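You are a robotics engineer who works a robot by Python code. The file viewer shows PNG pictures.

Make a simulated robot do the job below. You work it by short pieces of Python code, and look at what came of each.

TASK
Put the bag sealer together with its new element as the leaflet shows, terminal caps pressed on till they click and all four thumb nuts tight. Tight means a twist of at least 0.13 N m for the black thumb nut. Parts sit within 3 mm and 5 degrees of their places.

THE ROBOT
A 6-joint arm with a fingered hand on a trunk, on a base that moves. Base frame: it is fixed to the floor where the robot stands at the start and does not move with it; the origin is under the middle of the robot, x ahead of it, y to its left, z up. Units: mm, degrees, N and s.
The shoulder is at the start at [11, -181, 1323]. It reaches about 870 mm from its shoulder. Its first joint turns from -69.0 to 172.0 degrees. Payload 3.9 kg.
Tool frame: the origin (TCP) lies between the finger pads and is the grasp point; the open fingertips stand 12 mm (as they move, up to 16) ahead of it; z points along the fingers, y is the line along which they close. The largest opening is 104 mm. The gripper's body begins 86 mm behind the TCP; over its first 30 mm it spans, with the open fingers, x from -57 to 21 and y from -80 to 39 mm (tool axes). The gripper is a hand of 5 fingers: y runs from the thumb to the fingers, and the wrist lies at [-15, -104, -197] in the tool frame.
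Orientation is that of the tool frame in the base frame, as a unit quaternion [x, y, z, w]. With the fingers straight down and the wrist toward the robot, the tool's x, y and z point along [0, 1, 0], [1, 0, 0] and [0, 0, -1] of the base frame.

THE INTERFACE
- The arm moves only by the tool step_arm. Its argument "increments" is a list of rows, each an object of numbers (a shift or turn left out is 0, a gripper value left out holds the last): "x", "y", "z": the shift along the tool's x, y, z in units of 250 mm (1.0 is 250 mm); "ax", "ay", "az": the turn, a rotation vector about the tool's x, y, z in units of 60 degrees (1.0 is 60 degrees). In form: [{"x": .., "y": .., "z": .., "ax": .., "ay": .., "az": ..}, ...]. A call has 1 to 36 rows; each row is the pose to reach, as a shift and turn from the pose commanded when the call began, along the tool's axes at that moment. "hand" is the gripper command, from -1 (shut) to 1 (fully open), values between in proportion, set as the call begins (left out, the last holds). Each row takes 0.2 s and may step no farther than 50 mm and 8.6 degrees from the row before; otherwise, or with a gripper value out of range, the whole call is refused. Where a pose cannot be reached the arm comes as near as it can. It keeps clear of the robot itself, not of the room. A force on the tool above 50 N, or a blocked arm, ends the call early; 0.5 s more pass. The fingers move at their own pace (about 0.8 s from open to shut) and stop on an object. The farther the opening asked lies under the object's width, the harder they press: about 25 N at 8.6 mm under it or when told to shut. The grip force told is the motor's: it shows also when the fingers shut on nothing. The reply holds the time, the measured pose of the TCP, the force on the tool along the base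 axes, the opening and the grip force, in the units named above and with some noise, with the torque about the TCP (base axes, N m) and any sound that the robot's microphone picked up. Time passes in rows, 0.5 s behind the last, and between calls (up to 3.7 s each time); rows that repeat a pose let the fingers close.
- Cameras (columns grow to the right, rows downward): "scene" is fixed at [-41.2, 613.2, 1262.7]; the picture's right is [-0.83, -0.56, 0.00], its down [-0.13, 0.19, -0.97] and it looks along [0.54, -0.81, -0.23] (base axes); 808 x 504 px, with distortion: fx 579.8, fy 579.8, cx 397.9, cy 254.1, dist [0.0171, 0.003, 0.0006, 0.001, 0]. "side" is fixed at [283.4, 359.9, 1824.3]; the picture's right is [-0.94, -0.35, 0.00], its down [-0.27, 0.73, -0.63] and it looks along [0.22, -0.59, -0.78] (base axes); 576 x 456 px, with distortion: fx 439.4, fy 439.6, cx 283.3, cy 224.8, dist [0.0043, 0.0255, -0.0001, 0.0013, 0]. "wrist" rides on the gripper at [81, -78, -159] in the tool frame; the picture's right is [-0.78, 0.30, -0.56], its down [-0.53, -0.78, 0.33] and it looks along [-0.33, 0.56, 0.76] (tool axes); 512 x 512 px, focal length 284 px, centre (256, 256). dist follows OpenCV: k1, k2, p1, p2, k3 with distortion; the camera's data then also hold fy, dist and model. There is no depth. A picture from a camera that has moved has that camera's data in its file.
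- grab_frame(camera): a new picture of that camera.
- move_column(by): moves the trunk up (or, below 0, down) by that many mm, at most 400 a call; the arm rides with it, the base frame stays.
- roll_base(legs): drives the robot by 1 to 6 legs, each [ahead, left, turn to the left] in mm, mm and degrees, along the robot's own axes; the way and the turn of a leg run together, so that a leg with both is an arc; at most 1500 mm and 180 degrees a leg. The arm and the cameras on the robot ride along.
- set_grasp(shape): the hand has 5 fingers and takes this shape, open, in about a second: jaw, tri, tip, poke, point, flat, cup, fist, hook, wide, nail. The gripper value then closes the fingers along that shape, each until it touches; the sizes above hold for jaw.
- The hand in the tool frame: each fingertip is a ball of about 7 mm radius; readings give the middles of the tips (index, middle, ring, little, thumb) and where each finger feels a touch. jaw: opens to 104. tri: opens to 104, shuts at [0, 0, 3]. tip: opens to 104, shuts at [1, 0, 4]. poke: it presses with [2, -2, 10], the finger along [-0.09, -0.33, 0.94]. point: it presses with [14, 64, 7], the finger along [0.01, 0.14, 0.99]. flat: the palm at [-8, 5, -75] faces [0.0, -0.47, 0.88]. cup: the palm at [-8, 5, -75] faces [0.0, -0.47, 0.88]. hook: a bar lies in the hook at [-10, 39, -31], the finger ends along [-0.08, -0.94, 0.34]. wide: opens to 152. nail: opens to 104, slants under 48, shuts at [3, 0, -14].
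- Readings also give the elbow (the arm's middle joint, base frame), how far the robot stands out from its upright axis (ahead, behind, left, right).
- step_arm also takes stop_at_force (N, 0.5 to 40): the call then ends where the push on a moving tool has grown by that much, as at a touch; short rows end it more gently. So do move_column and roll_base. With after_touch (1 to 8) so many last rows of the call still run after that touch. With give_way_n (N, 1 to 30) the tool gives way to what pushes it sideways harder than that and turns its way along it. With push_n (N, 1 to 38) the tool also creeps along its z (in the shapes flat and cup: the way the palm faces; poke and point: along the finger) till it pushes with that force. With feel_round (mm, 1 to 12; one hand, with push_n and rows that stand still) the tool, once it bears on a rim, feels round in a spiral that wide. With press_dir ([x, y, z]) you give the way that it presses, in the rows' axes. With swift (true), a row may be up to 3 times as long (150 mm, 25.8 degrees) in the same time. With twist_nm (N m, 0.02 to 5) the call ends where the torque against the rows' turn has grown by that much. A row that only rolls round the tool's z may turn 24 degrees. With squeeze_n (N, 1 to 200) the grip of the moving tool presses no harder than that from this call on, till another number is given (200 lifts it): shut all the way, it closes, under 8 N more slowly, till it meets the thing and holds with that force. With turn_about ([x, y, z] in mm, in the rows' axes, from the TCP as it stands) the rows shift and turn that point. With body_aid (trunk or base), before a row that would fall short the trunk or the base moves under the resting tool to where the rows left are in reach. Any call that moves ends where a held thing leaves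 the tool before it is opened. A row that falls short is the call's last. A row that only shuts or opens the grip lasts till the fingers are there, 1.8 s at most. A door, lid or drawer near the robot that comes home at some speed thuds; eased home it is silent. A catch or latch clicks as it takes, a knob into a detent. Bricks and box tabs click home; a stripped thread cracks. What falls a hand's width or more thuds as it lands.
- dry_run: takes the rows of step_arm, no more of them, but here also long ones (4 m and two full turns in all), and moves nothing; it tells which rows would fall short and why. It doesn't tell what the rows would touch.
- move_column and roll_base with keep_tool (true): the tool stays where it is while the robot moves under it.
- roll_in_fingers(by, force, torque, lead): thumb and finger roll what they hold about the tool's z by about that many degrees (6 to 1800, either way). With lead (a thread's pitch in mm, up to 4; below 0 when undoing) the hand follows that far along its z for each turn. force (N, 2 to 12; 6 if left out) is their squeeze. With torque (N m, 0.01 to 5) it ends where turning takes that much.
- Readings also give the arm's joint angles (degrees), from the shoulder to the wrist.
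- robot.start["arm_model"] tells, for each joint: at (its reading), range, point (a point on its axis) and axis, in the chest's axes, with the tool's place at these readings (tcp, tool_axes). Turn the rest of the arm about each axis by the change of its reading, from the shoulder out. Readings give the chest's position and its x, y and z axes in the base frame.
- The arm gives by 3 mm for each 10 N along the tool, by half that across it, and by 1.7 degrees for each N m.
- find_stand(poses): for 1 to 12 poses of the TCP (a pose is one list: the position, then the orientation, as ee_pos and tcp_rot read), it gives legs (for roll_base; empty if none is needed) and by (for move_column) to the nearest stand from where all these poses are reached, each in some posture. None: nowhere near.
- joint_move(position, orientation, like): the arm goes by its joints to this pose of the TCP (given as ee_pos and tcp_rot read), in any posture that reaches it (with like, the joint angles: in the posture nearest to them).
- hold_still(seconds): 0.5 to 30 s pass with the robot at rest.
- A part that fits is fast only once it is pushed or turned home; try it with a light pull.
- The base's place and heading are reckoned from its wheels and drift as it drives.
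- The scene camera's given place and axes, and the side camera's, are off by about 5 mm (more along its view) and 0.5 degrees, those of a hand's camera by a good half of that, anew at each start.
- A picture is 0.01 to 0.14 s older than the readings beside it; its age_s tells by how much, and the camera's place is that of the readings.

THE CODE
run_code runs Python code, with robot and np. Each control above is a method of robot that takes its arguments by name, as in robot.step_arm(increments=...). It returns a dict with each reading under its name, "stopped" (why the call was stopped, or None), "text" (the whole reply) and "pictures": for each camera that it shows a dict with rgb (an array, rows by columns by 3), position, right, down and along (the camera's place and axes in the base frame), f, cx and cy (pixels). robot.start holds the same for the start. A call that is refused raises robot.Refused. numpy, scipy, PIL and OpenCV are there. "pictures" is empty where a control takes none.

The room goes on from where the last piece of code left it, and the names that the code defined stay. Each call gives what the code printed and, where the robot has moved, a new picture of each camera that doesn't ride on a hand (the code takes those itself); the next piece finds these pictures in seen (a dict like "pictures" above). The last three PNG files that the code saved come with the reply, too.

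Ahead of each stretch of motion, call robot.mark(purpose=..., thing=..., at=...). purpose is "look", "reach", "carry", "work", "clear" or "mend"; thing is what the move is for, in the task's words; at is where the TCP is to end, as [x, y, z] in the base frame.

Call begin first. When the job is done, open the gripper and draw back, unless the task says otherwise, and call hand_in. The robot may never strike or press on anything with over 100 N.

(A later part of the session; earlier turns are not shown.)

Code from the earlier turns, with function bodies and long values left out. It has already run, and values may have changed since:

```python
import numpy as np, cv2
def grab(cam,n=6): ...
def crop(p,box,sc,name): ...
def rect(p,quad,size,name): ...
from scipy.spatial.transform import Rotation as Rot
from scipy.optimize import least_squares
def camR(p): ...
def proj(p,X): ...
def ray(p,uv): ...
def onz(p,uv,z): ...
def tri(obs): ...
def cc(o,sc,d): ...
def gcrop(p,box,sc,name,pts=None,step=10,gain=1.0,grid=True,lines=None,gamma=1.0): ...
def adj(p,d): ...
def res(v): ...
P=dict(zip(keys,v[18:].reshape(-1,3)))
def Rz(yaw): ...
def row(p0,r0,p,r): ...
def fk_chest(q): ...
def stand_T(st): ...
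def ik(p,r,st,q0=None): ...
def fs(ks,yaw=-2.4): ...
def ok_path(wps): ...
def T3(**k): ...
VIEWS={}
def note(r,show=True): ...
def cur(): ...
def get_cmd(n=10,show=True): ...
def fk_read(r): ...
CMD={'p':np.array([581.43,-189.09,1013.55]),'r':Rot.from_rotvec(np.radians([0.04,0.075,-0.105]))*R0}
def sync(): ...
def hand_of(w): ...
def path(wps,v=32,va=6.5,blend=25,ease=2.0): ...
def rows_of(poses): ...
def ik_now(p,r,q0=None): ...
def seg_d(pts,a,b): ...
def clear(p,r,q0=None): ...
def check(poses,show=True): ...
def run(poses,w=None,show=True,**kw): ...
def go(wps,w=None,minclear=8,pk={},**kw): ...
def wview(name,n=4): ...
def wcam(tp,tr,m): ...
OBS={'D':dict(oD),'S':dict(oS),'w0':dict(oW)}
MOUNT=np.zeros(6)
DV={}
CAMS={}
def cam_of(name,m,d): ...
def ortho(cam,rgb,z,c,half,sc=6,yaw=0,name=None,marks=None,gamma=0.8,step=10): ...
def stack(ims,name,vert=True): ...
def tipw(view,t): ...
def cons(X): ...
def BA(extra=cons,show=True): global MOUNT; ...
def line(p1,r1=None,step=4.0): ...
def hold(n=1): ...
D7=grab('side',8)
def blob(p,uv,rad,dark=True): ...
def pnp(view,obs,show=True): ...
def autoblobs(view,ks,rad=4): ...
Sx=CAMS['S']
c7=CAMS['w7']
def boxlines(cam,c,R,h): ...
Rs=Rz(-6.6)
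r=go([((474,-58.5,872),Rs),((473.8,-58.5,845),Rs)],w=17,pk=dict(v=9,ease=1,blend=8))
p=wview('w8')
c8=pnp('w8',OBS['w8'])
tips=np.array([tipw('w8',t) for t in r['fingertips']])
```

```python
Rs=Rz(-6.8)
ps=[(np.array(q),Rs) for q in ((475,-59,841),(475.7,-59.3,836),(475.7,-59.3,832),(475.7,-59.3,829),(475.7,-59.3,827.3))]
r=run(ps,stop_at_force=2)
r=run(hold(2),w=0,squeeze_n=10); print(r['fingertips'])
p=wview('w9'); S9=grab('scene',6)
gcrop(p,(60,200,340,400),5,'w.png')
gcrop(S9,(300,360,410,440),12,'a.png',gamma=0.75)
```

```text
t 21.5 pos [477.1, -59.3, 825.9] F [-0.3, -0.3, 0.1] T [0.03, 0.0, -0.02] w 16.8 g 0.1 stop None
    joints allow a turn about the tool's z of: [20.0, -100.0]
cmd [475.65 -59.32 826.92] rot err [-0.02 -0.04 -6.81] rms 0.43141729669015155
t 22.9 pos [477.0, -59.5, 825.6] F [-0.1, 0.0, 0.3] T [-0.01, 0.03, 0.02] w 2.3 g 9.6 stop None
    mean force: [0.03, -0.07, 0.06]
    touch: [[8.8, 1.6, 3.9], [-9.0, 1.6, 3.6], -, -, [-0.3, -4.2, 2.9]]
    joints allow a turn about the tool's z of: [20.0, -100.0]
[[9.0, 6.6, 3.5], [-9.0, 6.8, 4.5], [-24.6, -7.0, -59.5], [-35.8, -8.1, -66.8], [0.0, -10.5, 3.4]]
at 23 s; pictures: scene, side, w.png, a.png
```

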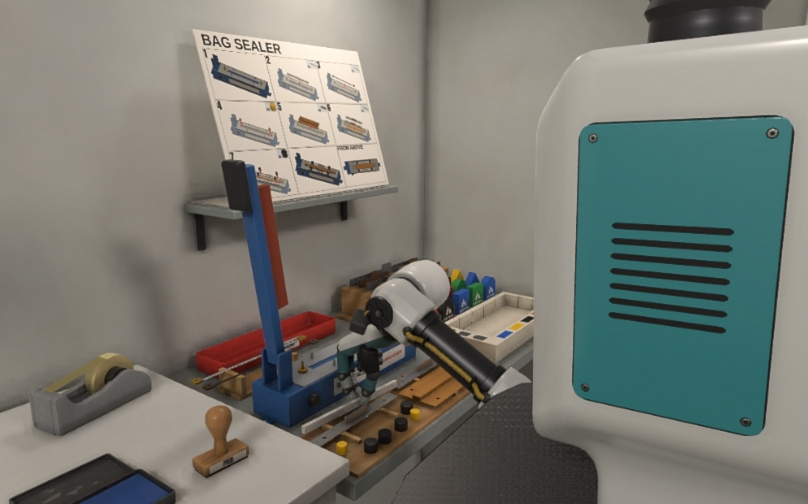

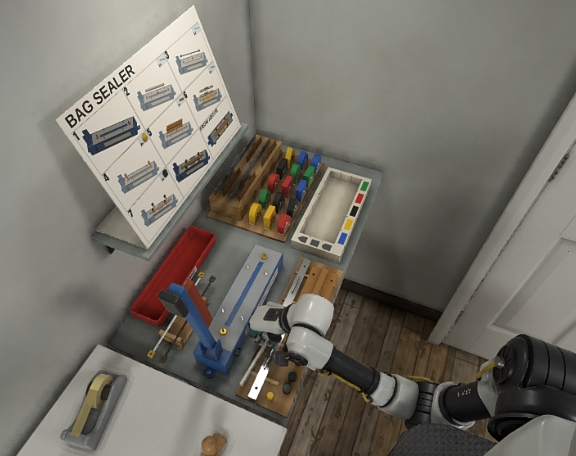

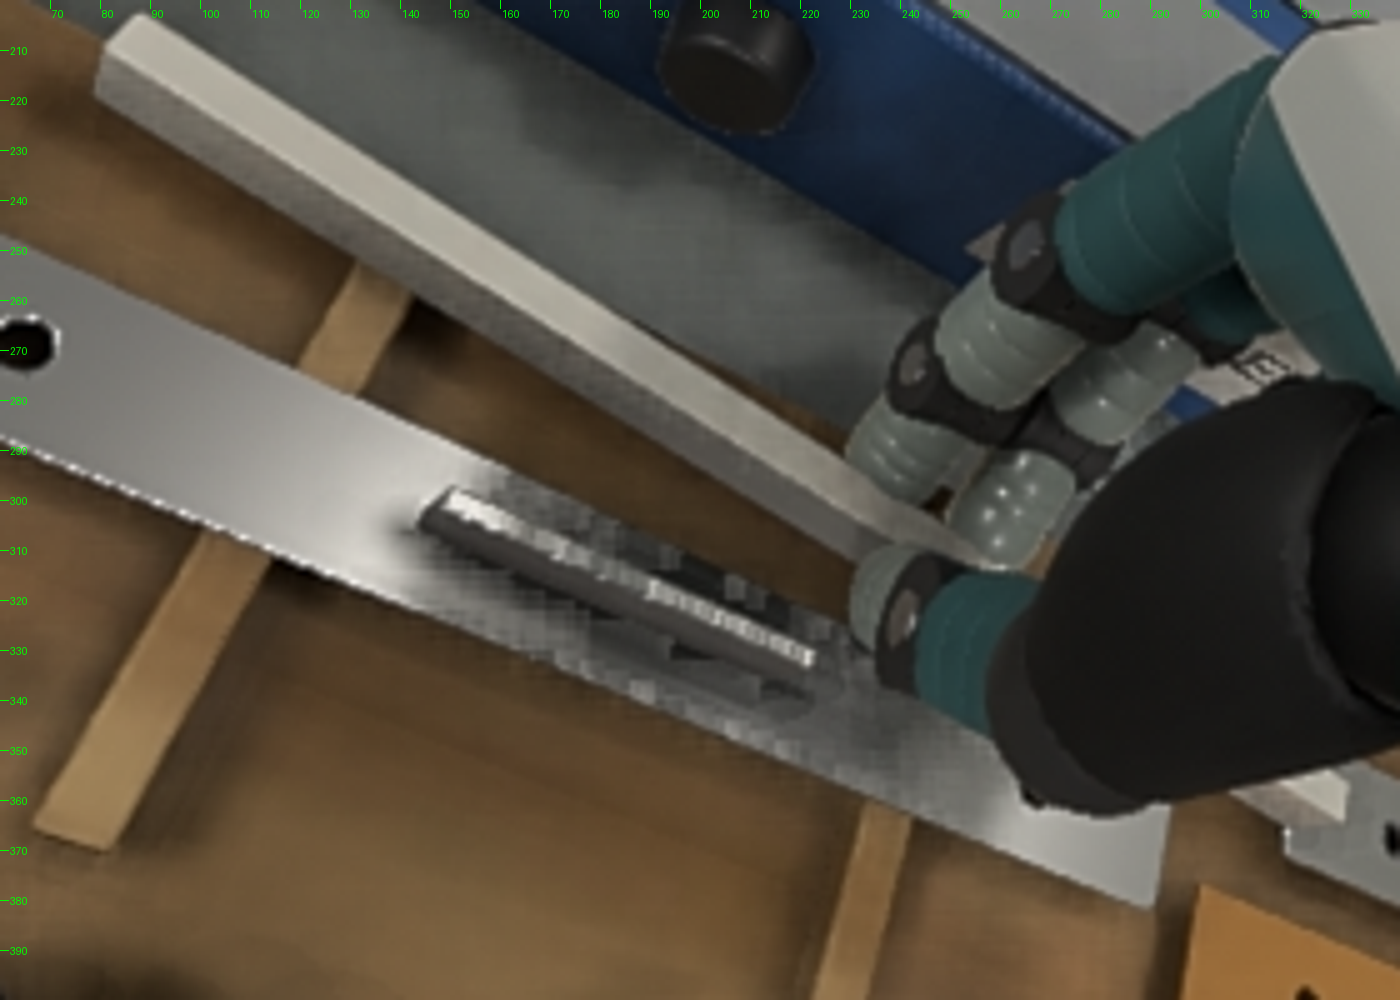

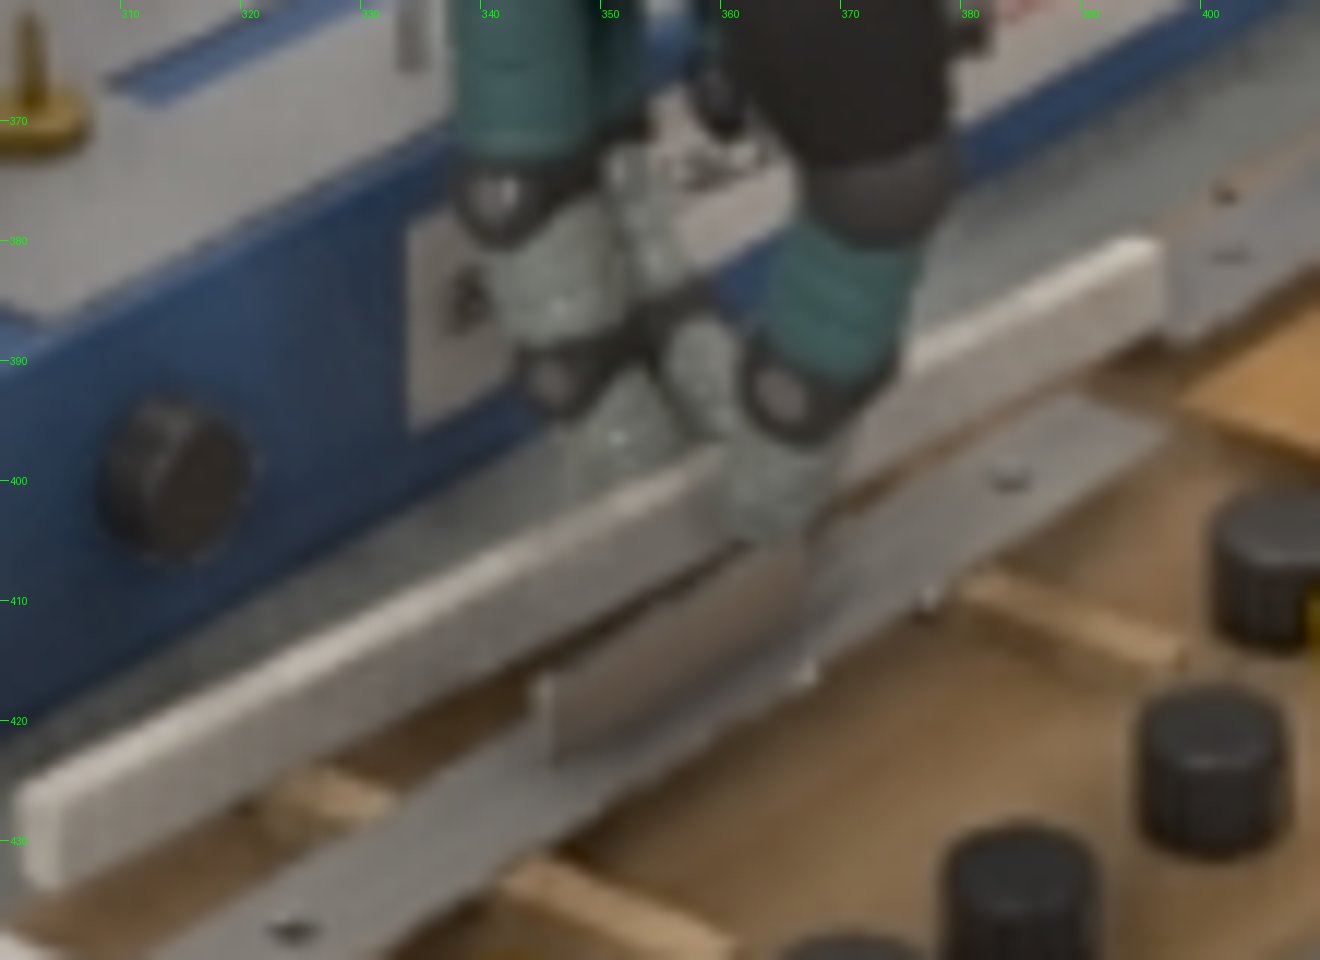

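```python
robot.mark(purpose='carry',thing='insulating strip',at=[557.8,-167.8,868])
Rq=Rz(-2.4)
r=go([((476,-60,875),Rs),((500,-160,908),Rz(-4)),((557.8,-167.8,908),Rq),((557.8,-167.8,882),Rq)],pk=dict(v=26,blend=22))
print(r['fingertips'])
p=wview('w10'); S10=grab('scene',6)
gcrop(p,(0,120,400,480),3.6,'w.png',step=20)
gcrop(S10,(290,300,420,390),11,'a.png',gamma=0.8)
```

```text
12 rows {'lever': ('kn', 64), 'shelf': ('kn', 144)} q [ 27.  25.   0.  95.  23. -81.   4.] elbow [ 172. -114.  957.] every row is in reach
t 25.7 pos [557.9, -168.3, 883.1] F [0.6, 0.2, -1.1] T [0.02, -0.04, 0.02] w 1.5 g 10.0 stop None
    touch: [[9.3, 2.6, 3.1], [-8.1, 1.0, 4.3], -, -, [-0.1, -5.4, 3.0]]
    joints allow a turn about the tool's z of: [140.0, -90.0]
[[10.0, 7.1, 4.0], [-8.3, 7.1, 4.6], [-24.7, -5.2, -64.9], [-37.4, -6.0, -71.7], [0.0, -10.5, 3.4]]
at 26 s; pictures: scene, side, w.png, a.png
```

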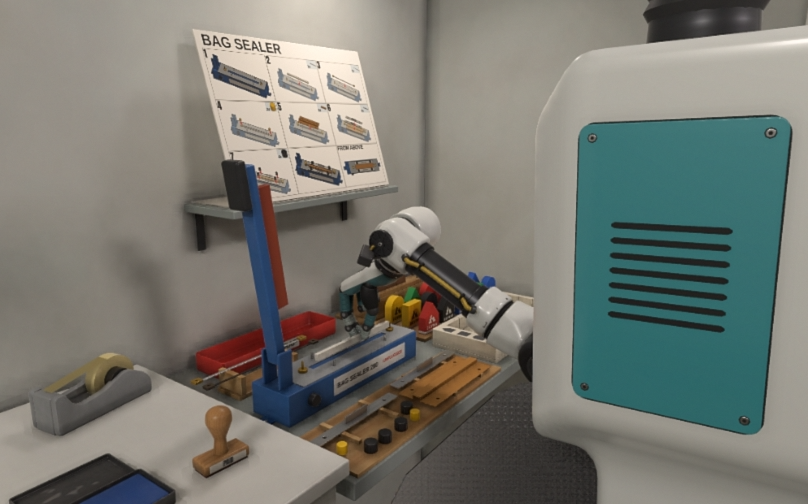

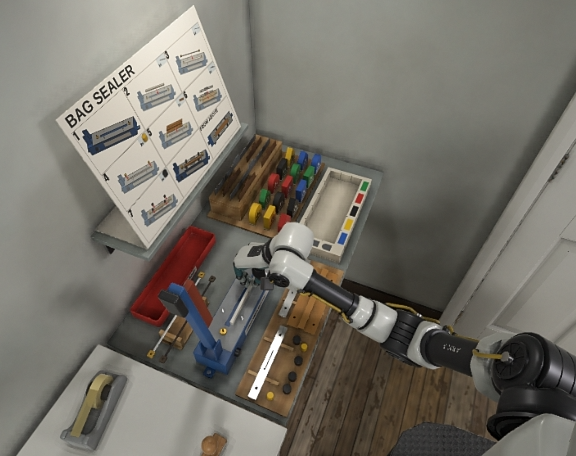

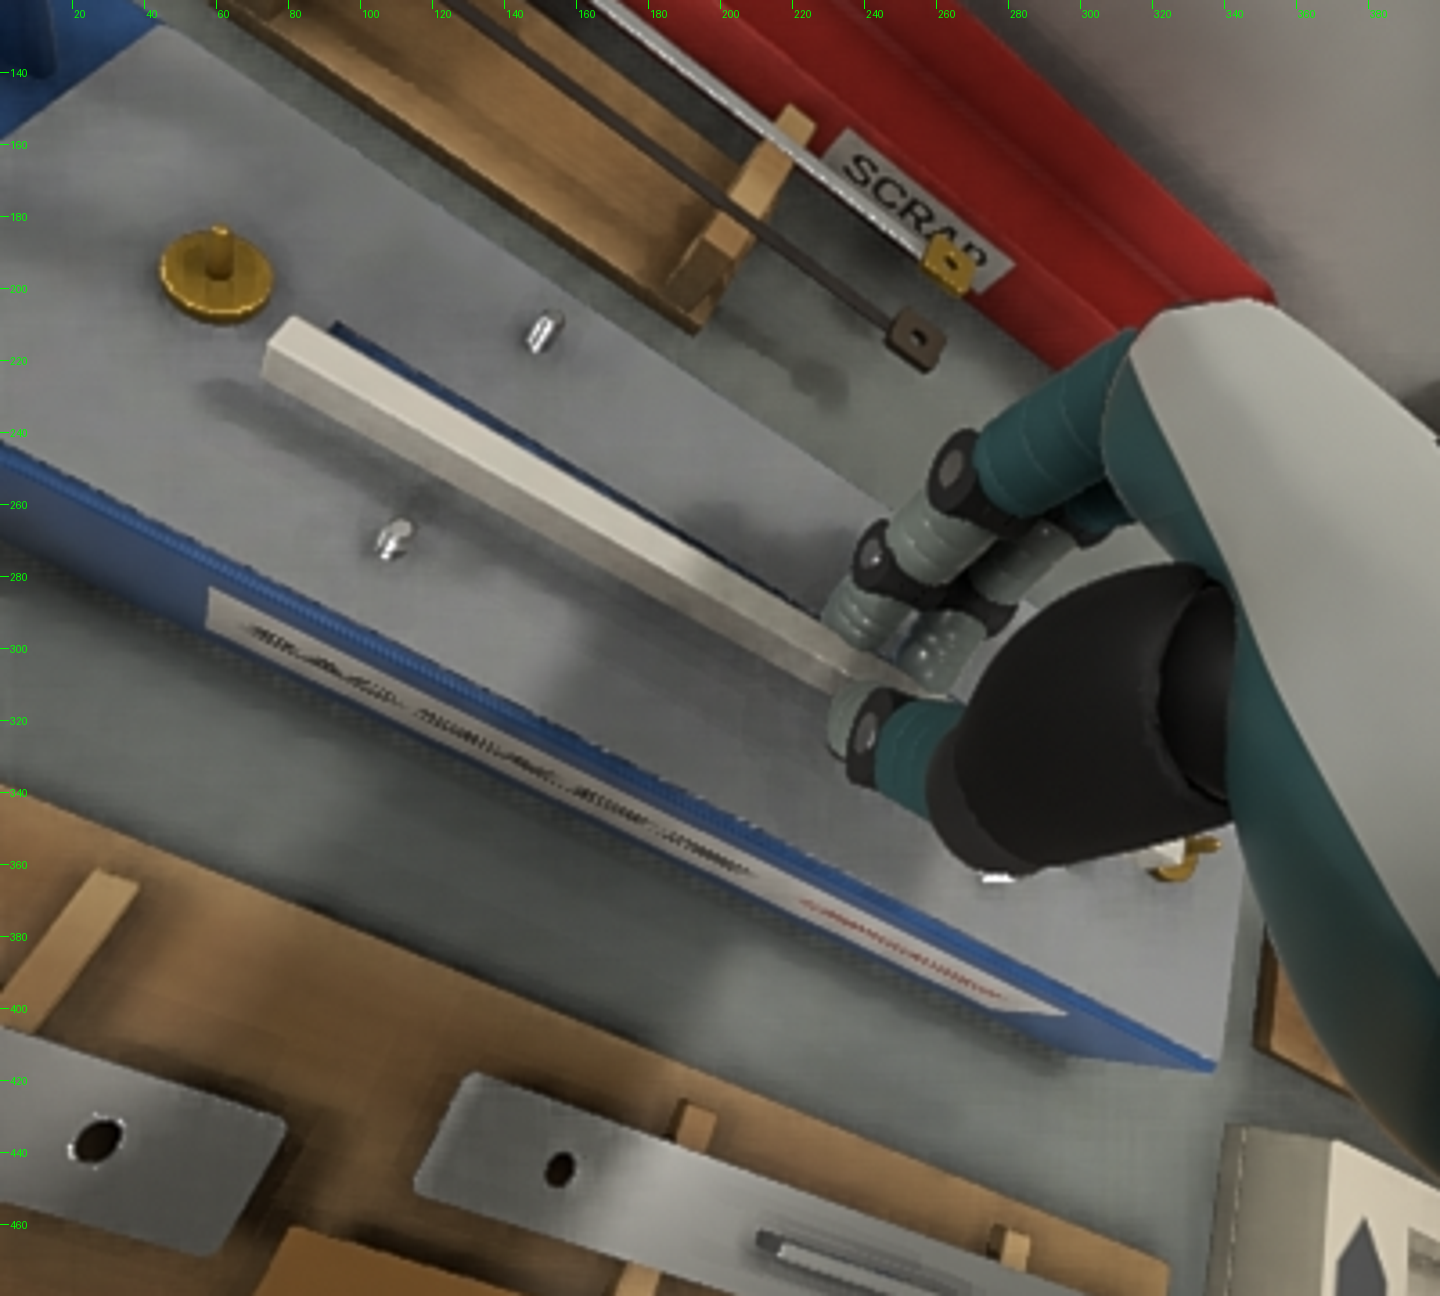

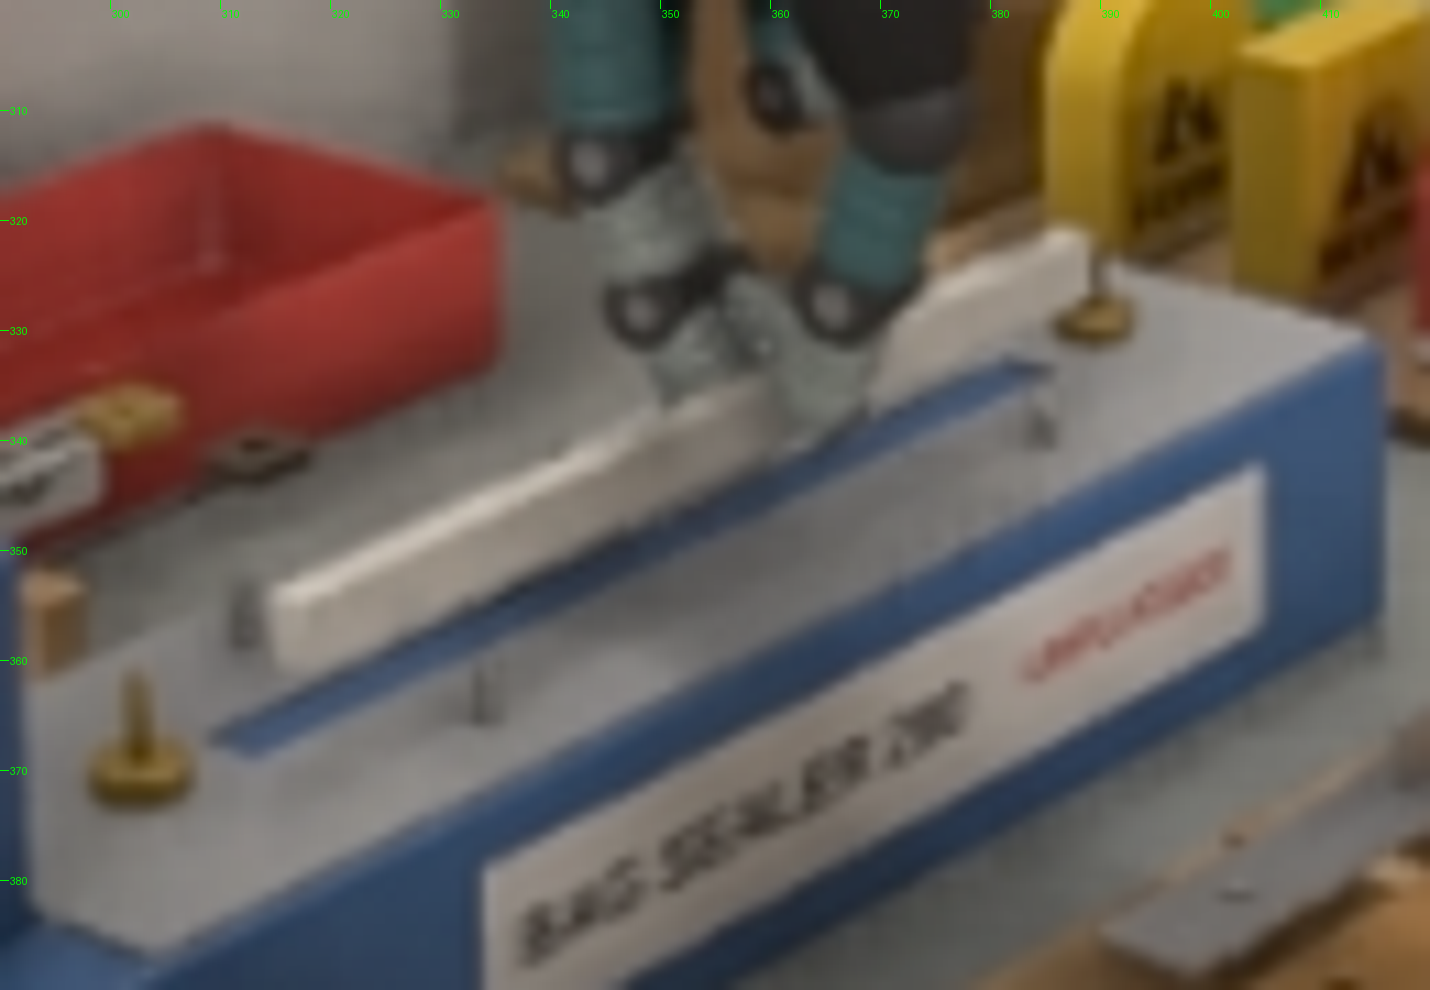

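```python
p=VIEWS['w10']; c=cam_of('w10',MOUNT,np.zeros(6))
gcrop(p,(35,170,175,290),11,'w.png',gamma=0.8,pts=proj(c,[P[k] for k in ('tA','tAtop','slNB','sNB','sNF')]))
a=gcrop(p,(265,335,355,425),10,'a.png',gamma=0.8,pts=proj(c,[P['tB'],P['tB']+[0,0,13.3],P['sFF']]))
b=gcrop(p,(235,175,285,230),12,'b.png',gamma=0.8,pts=proj(c,[P['eF'],P['oF']]))
stack([a,b],'a.png',False)
D10=grab('side',8); gcrop(D10,(210,270,270,345),14,'b.png',gamma=0.9)
print(autoblobs('w10',['b2F','b1N'],5),proj(c,[P['b2F'],P['b1N']]))
```

```text
{'b2F': array([ 27.35, 437.35]), 'b1N': array([155.54, 444.97])} [[ 27.29 439.06]
 [157.09 446.44]]
at 26 s; pictures: w.png, a.png, b.png
```

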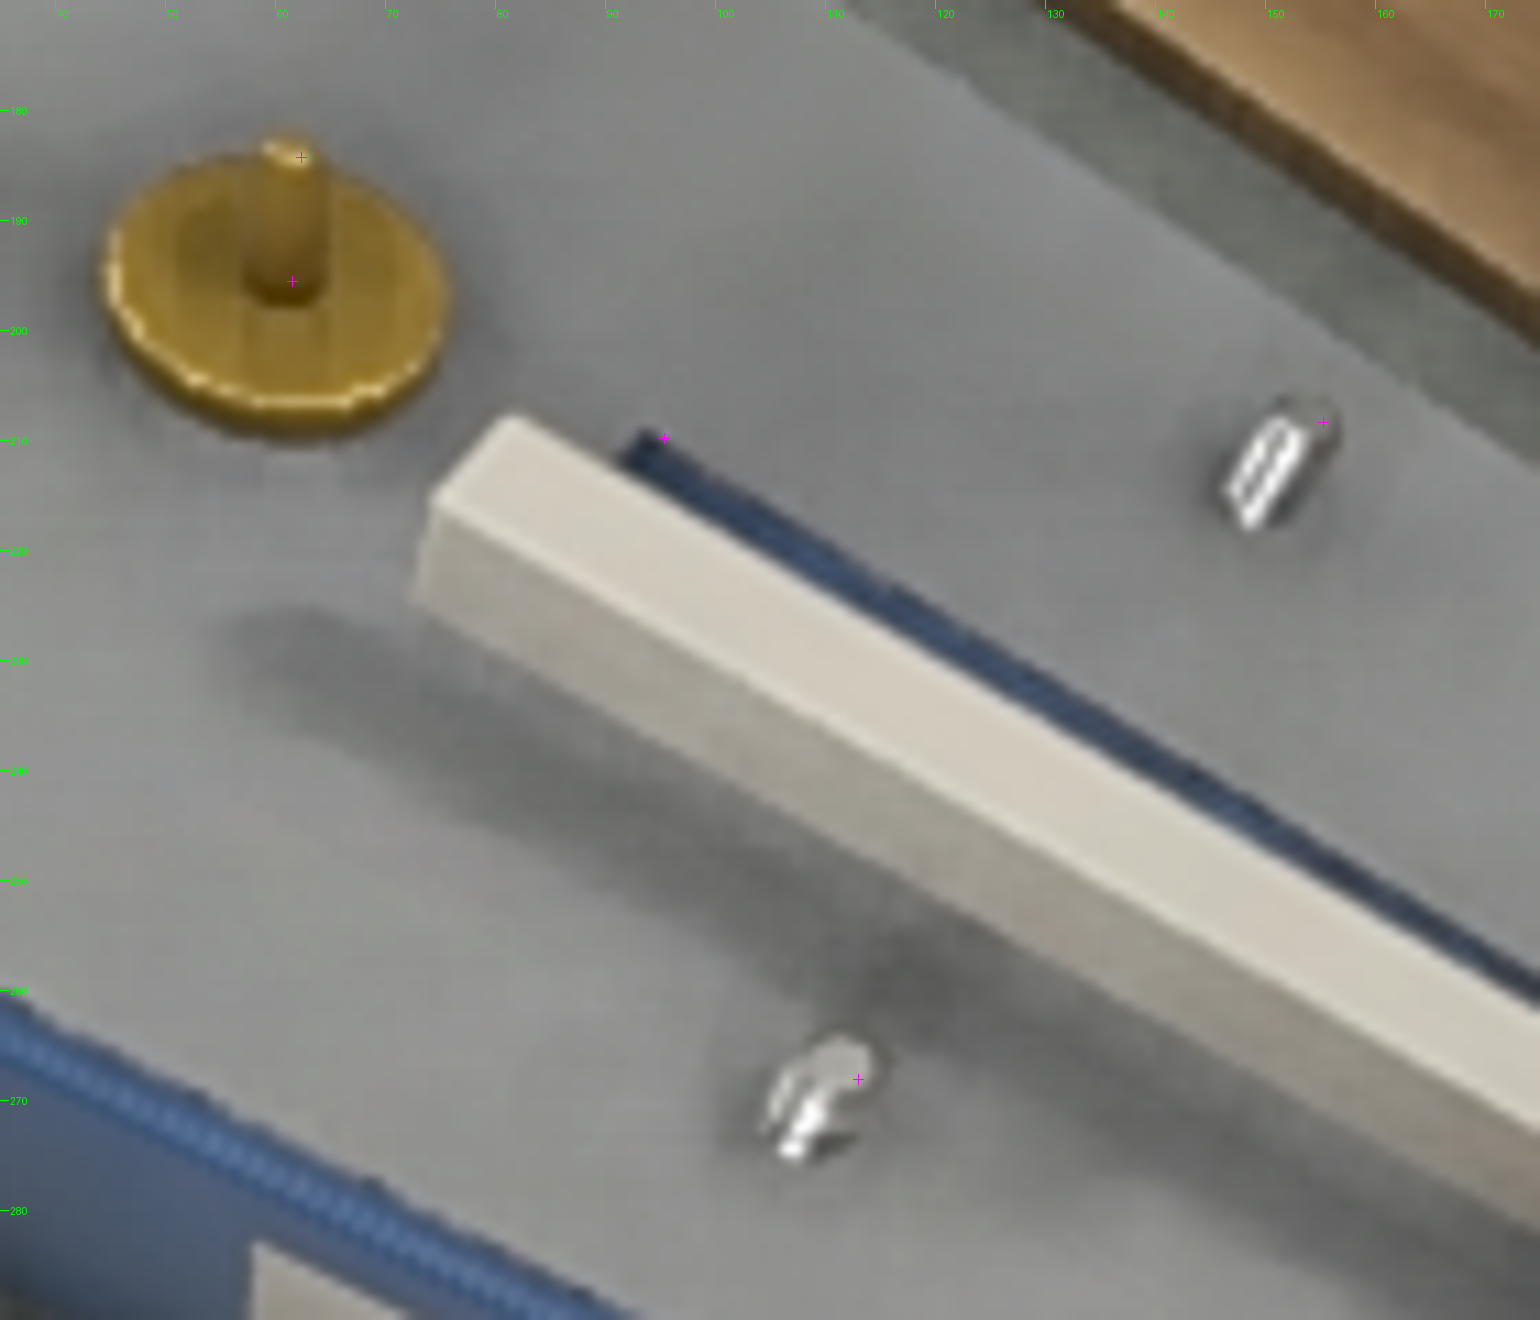

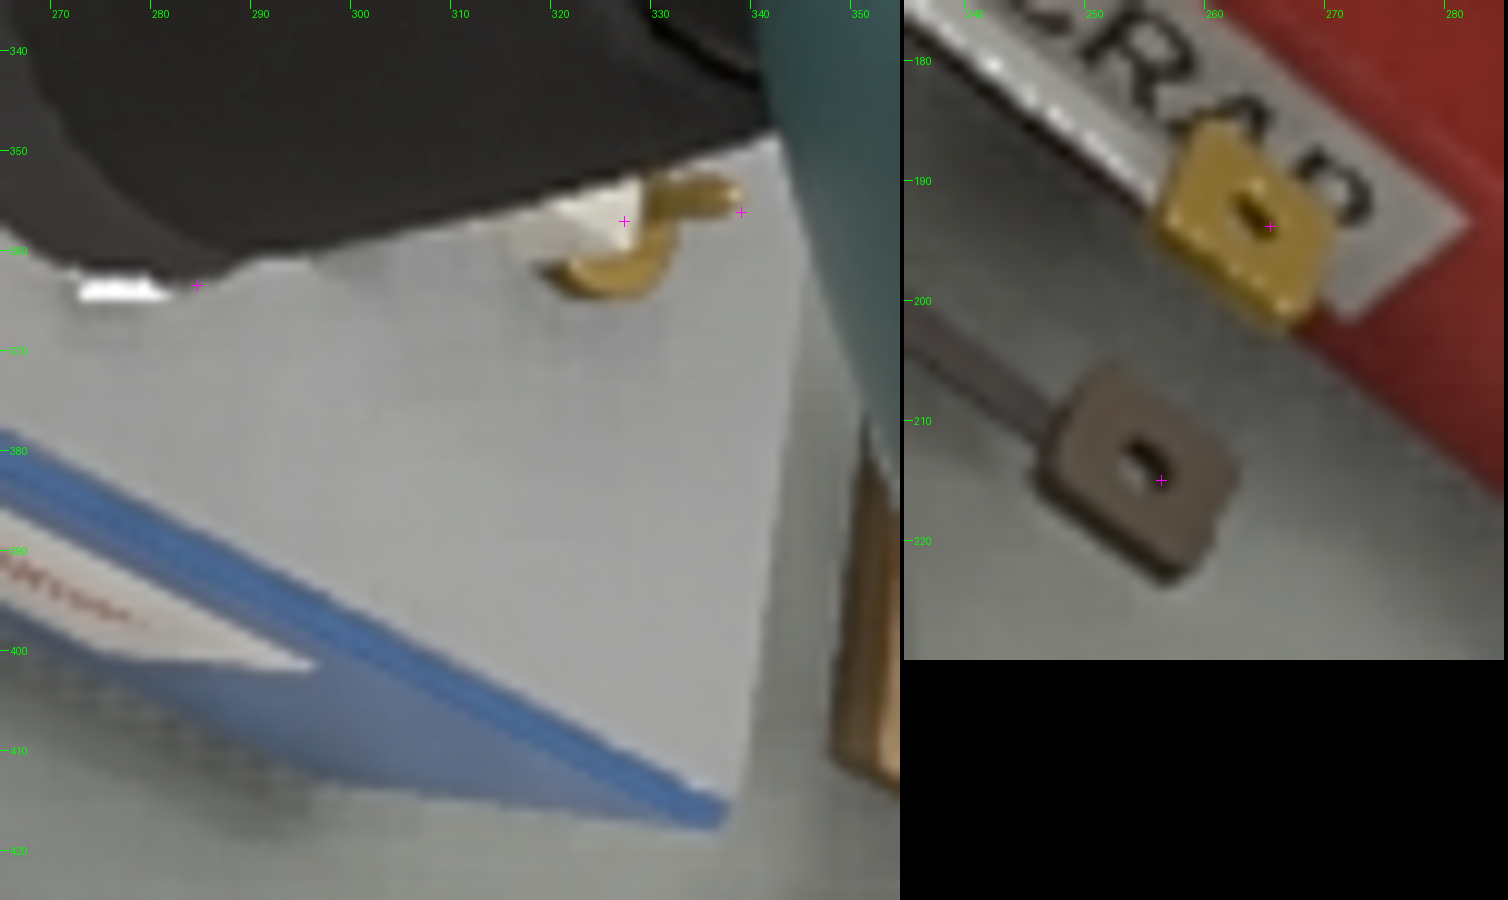

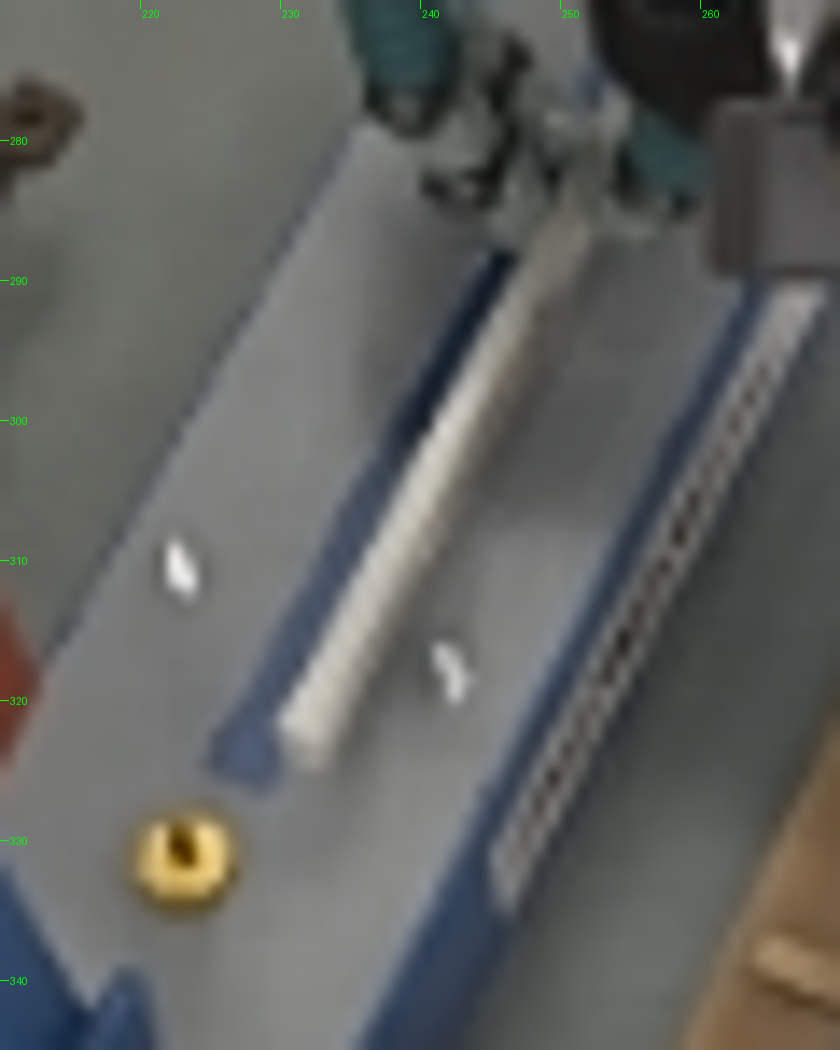

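```python
OBS['w7'].update(tA=np.array([247.4,205.2]),tAtop=np.array([255,198.3]),slNB=np.array([260.6,214.5]),slNF=np.array([256.9,223.3]),sNB=np.array([295.2,213.6]),sNF=np.array([282.6,254.3]))
OBS['w10']={k:np.array(v) for k,v in dict(tA=(60.6,195.2),tAtop=(61.2,183.9),slNB=(93.6,208.6),sNB=(154.0,207.9),sNF=(111.4,266.7),tBtop=(338.2,354.5),eF=(264,192.9),oF=(255,214),b2F=(27.35,437.35)).items()}
OBS['S']['tBtop']=np.array([389.1,321.3]); OBS['w8'].pop('cFB',None)
_cons=cons
def cons2(X):
    r=list(_cons(X)); c=(X['tA']+X['tB'])/2; ey=X['tA']-X['tB']; ey[2]=0; ey/=np.linalg.norm(ey); ex=np.array([ey[1],-ey[0],0])
    for k,(u,v) in dict(sNB=(26,70),sNF=(-26,70),sFB=(26,-70),sFF=(-26,-70)).items(): r+=[((X[k]-c)@ex-u)/.15,((X[k]-c)@ey-v)/.15]
    return r
keys=BA(cons2)
def seal():
    c=(P['tA']+P['tB'])/2; d=P['tA']-P['tB']; return c,-np.degrees(np.arctan2(d[0],d[1]))
SC,SY=seal(); RS=Rot.from_euler('z',SY,degrees=True)
def toS(X): X=np.array(X,float); o=RS.inv().apply(X-SC*[1,1,0]); return o
def frS(U): return RS.apply(np.array(U,float))+SC*[1,1,0]
print(SC,SY)
for k in ('tA','tAtop','tB','tBtop','sNB','sNF','sFB','sFF','slNB','slNF','slFB','slFF'): print(k,toS(P[k]))
def fitbox(obs,x0,h):
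    def f(v):
        R=Rot.from_rotvec(np.radians(v[3:6]))*RS; r=[]
        for cam,s,uv,sg in obs: r.append((proj(cam,v[:3]+R.apply(np.array(s)*h))[0]-uv)/sg)
        return np.concatenate(r+[v[3:6]/10])
    s=least_squares(f,np.r_[x0,0,0,0]); return s
c10=CAMS['w10'];Sx=CAMS['S'];Dx=CAMS['D']
obs=[(c10,(1,1,1),(81.4,207.1),.3),(c10,(-1,1,1),(74.1,215.1),.3),(c10,(-1,1,-1),(72.5,224.6),.4),(c10,(-1,-1,1),(328.7,360.4),.4),
 (Sx,(1,1,1),(314.4,353.6),.4),(Sx,(-1,1,1),(317.2,354.7),.4),(Sx,(-1,1,-1),(317.5,362.6),.4),(Sx,(1,-1,1),(386.4,320.7),.4),(Sx,(-1,-1,1),(389,321.7),.5)]
s=fitbox(obs,[557,-151,876],np.array([3.25,100,6])); print(toS(s.x[:3]),s.x[3:],s.fun.round(1))
Rst=Rot.from_rotvec(np.radians(s.x[3:6]))*RS
for e in (1,-1): print('bottom ends',toS(s.x[:3]+Rst.apply([0,100*e,-6])))
```

```text
mount [-0.31 -2.37 -6.26 -0.08 -0.07 -0.1 ]
tips [[-0.3, -0.9], [0.2, -0.1], [-0.4, 0.0], [0.4, -0.1], [-0.4, 0.7]] [[0.4, -0.2], [0.7, -0.6], [0.4, -0.8], [-0.4, 0.4]]
D [ 0.45 -4.08 -0.1   0.28  0.4  -0.03] {'slNB': [-0.8, 0.2]}
S [-3.18  1.98  0.89  0.13  0.17 -0.15] {}
w0 [ 0.31 -2.04 -1.07 -0.13  0.    0.02] {'slNB': [-0.8, -0.3]}
w3 [ 0.15  0.07 -0.47 -0.1   0.01  0.03] {'stFF': [0.1, -1.0]}
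w4 [1.56 1.33 0.97 0.11 0.01 0.14] {}
w7 [-0.14 -0.38 -0.35  0.02 -0.   -0.09] {}
w8 [-0.85  0.08 -0.5  -0.    0.01  0.1 ] {}
w10 [-0.09 -0.36  1.08  0.03 -0.02 -0.14] {}
[ 568.4  -151.03  860.8 ] -2.5114353110240137
tA [  0.   117.9  860.91]
tAtop [ -0.03 117.9  874.13]
tB [  -0.   -117.9   860.68]
tBtop [  -0.   -117.9   874.22]
sNB [ 26.1   70.05 866.21]
sNF [-25.96  69.95 866.11]
sFB [ 25.95 -69.98 866.21]
sFF [-26.   -70.01 866.26]
slNB [  6.09 100.14 856.25]
slNF [ -5.86 100.21 856.27]
slFB [  5.72 -99.95 856.17]
slFF [  -6.38 -100.18  856.21]
[-11.86   0.01 876.95] [0.29 0.43 1.1 ] [ 0.3 -0.6 -0.1  0.3 -0.2 -0.3  0.1 -0.1  0.5  1.6  0.8  1.   0.6 -1.6  0.   0.4  0.3 -0.3  0.   0.   0.1]
bottom ends [-13.83 100.02 871.43]
bottom ends [ -9.98 -99.94 870.48]
at 26 s; pictures: none, as the robot has not moved
```

```python
def corrected(cur_c,dpos,drot):
    """commanded pose that turns the held thing by drot (base rotvec, deg) about cur_c and shifts it by dpos"""
    R=Rot.from_rotvec(np.radians(drot)); return cur_c+R.apply(CMD['p']-cur_c)+np.array(dpos), R*CMD['r']
pt,rt=corrected(s.x[:3],RS.apply([1.8,0,-12.4]),[-0.29,0,-1.1])
r=run(line(pt,rt,step=5))
p=wview('w11'); S11=grab('scene',6); c=cam_of('w11',MOUNT,DV['w10'])
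gcrop(p,(35,160,175,280),11,'w.png',gamma=0.8,pts=proj(c,[P[k] for k in ('tA','tAtop','slNB','sNB','sNF')]))
a=gcrop(p,(300,325,360,385),14,'a.png',gamma=0.8,pts=proj(c,[P['tB'],P['tBtop'],P['sFF']]))
gcrop(S11,(295,315,405,380),13,'b.png',gamma=0.8)
```

```text
t 26.6 pos [559.9, -168.6, 870.3] F [0.4, -0.5, 0.1] T [0.0, -0.02, -0.01] w 1.6 g 10.0 stop None
    touch: [[10.5, 2.1, 4.3], [-7.4, 2.8, 4.2], -, -, [-1.1, -5.5, 2.8]]
    joints allow a turn about the tool's z of: [130.0, -90.0]
at 27 s; pictures: scene, side, w.png, a.png, b.png
```

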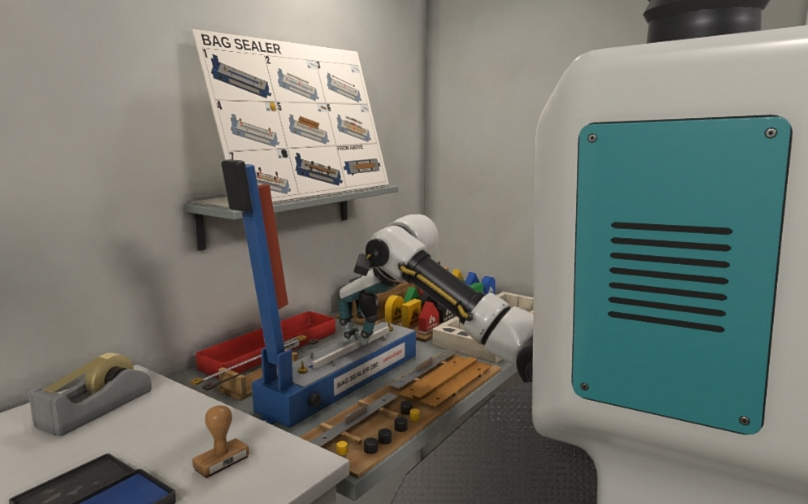

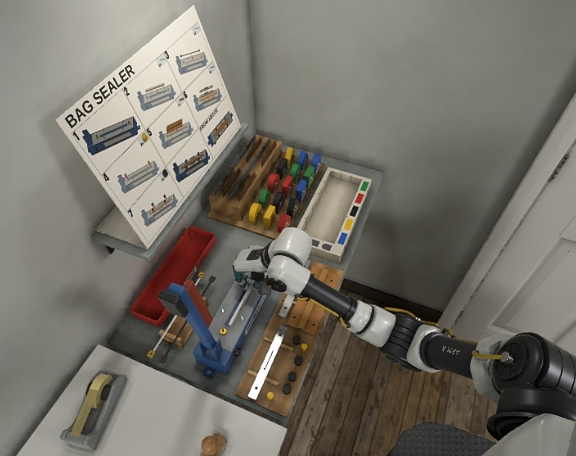

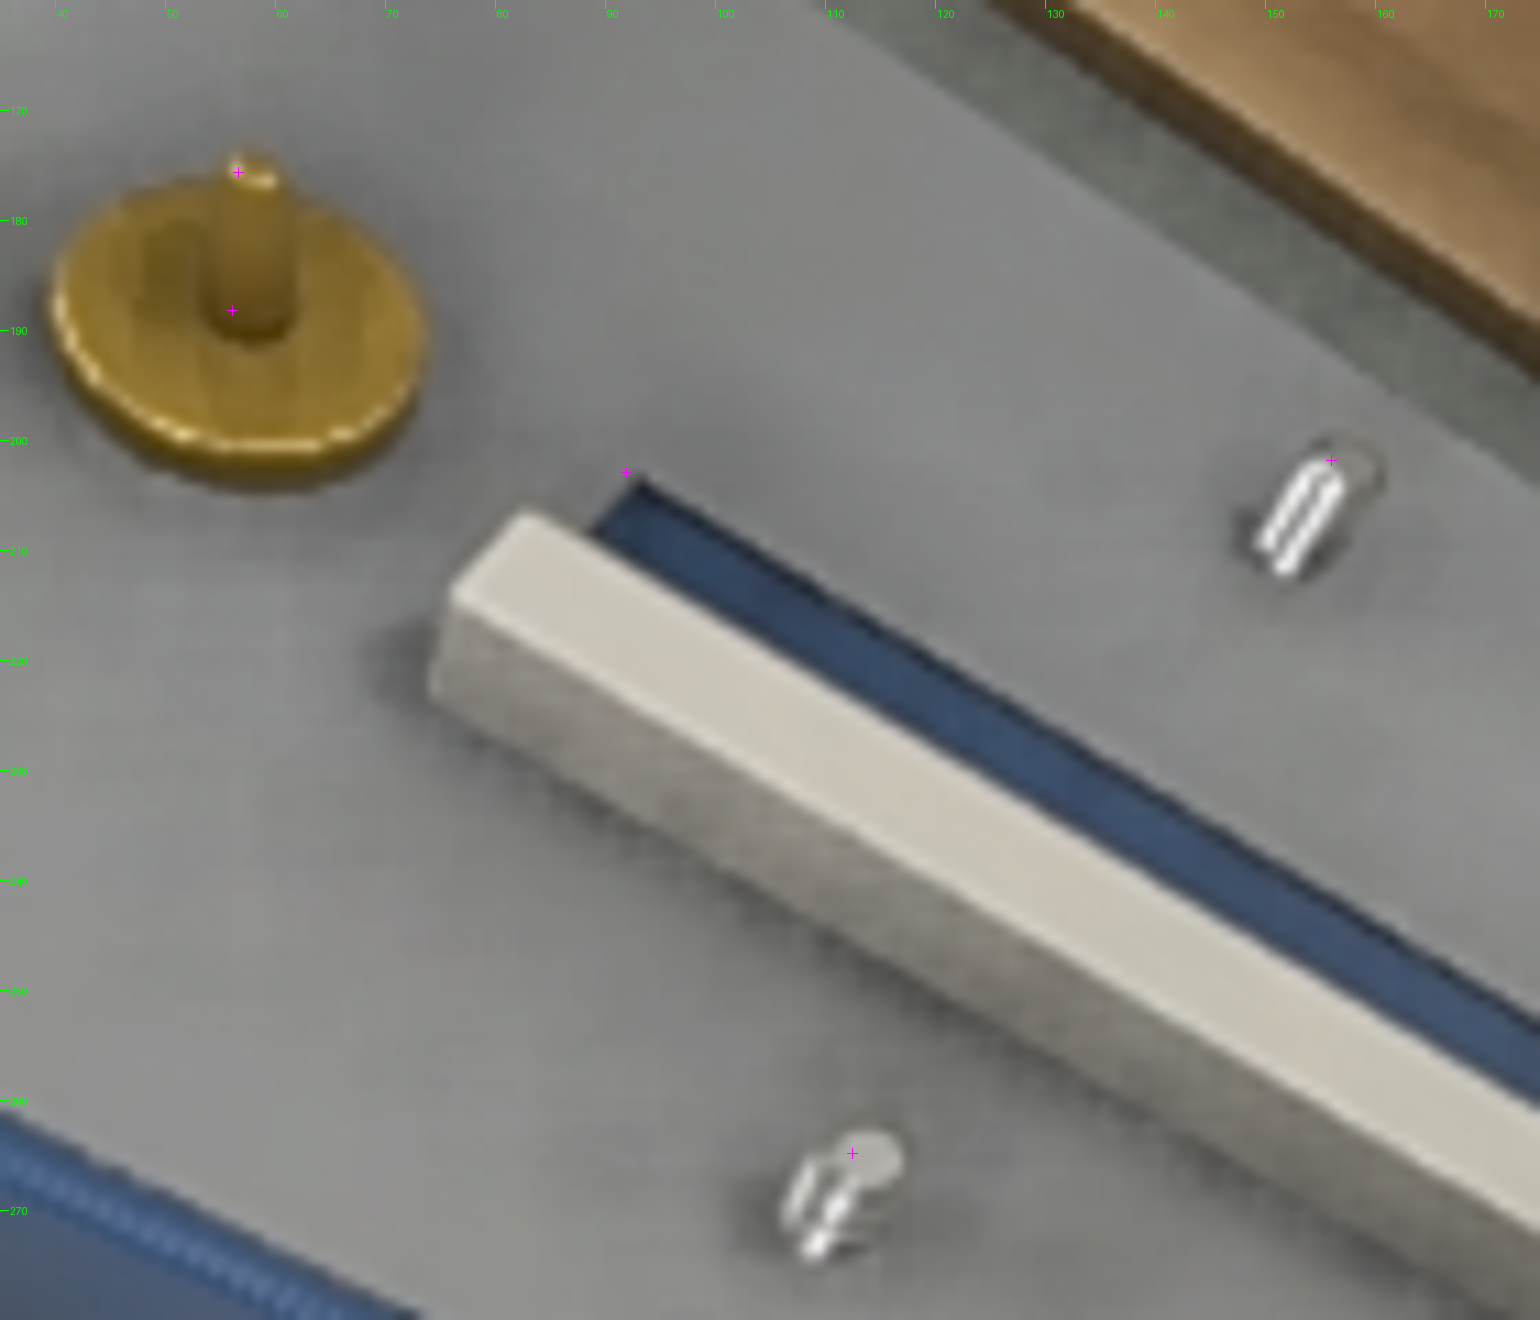

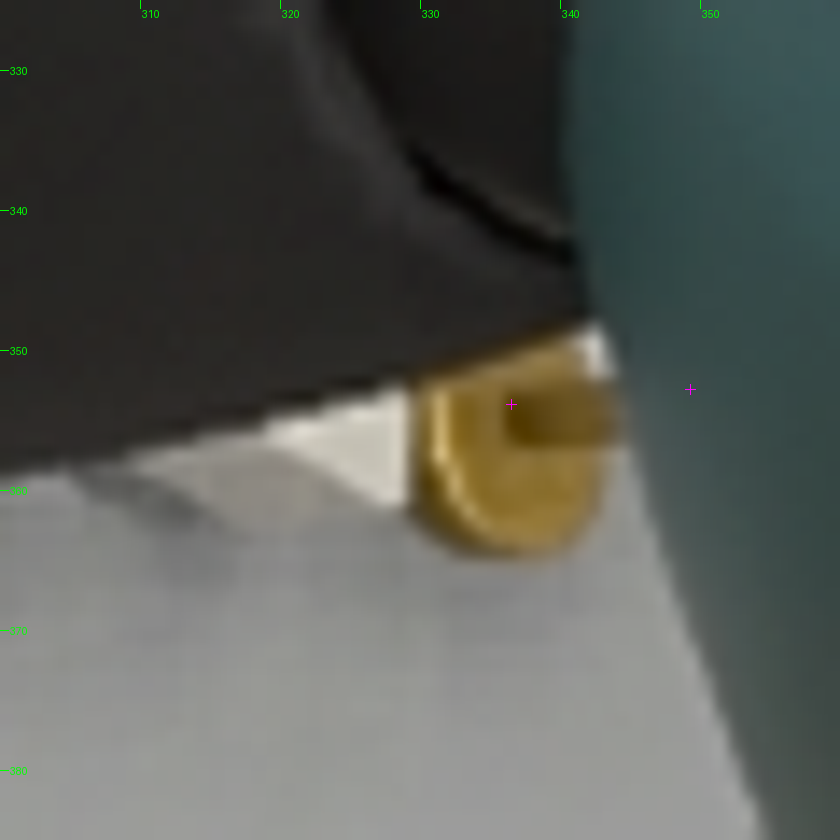

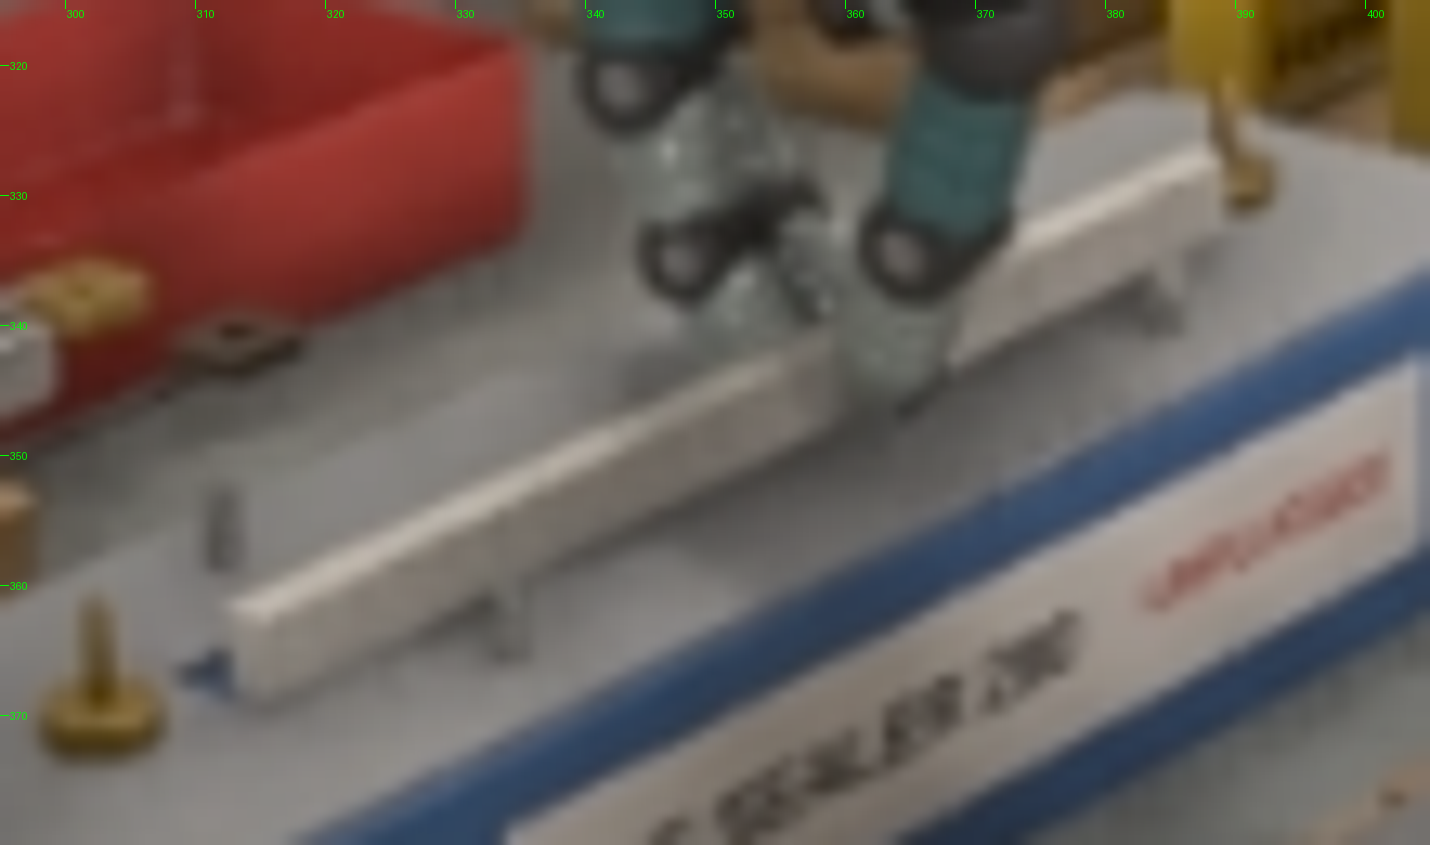

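```python
OBS['w11']={k:np.array(v) for k,v in dict(tA=(57.4,187.7),tAtop=(57.9,175.4),slNB=(93.0,203.0),sNB=(157.4,202.2),sNF=(114.0,265.2),tB=(337.5,354.6)).items()}
OBS['w11'].update(autoblobs('w11',['b2F'],5))
c11=pnp('w11',OBS['w11'])
obs=[(c11,(1,1,1),(82.7,205.9),.3),(c11,(-1,1,1),(75.5,213.9),.3),(c11,(-1,1,-1),(73.9,223.3),.4),(c11,(-1,-1,1),(329.2,361.6),.4),
 (Sx,(1,1,1),(312.2,361.3),.4),(Sx,(-1,1,1),(315.2,362.3),.4),(Sx,(-1,1,-1),(315.5,370),.4),(Sx,(1,-1,1),(386.2,325.8),.4),(Sx,(-1,-1,1),(389,327),.5)]
s=fitbox(obs,[559,-151,864],np.array([3.25,100,6])); print(toS(s.x[:3]),s.x[3:],s.fun.round(1))
Rst=Rot.from_rotvec(np.radians(s.x[3:6]))*RS
for e in (1,-1): print('bottom ends',toS(s.x[:3]+Rst.apply([0,100*e,-6])))
```

```text
w11 [ 0.21  0.27  0.31 -0.06  0.   -0.03] {'tA': [-0.1, 0.3], 'tAtop': [0.1, 0.0], 'slNB': [0.2, -0.1], 'sNB': [-0.1, -0.3], 'sNF': [-0.3, -0.1], 'tB': [0.0, 0.1], 'b2F': [0.1, 0.1]}
[ -9.63   0.6  864.14] [-0.6   0.01 -0.5 ] [ 0.3 -0.4 -0.5  0.2  0.1 -0.2  1.2 -0.4  0.5  1.   0.1  1.  -0.  -1.4  0.7  1.9  0.3  0.6 -0.1  0.  -0.1]
bottom ends [ -8.75 100.53 857.09]
bottom ends [-10.5  -99.45 859.18]
at 27 s; pictures: none, as the robot has not moved
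```

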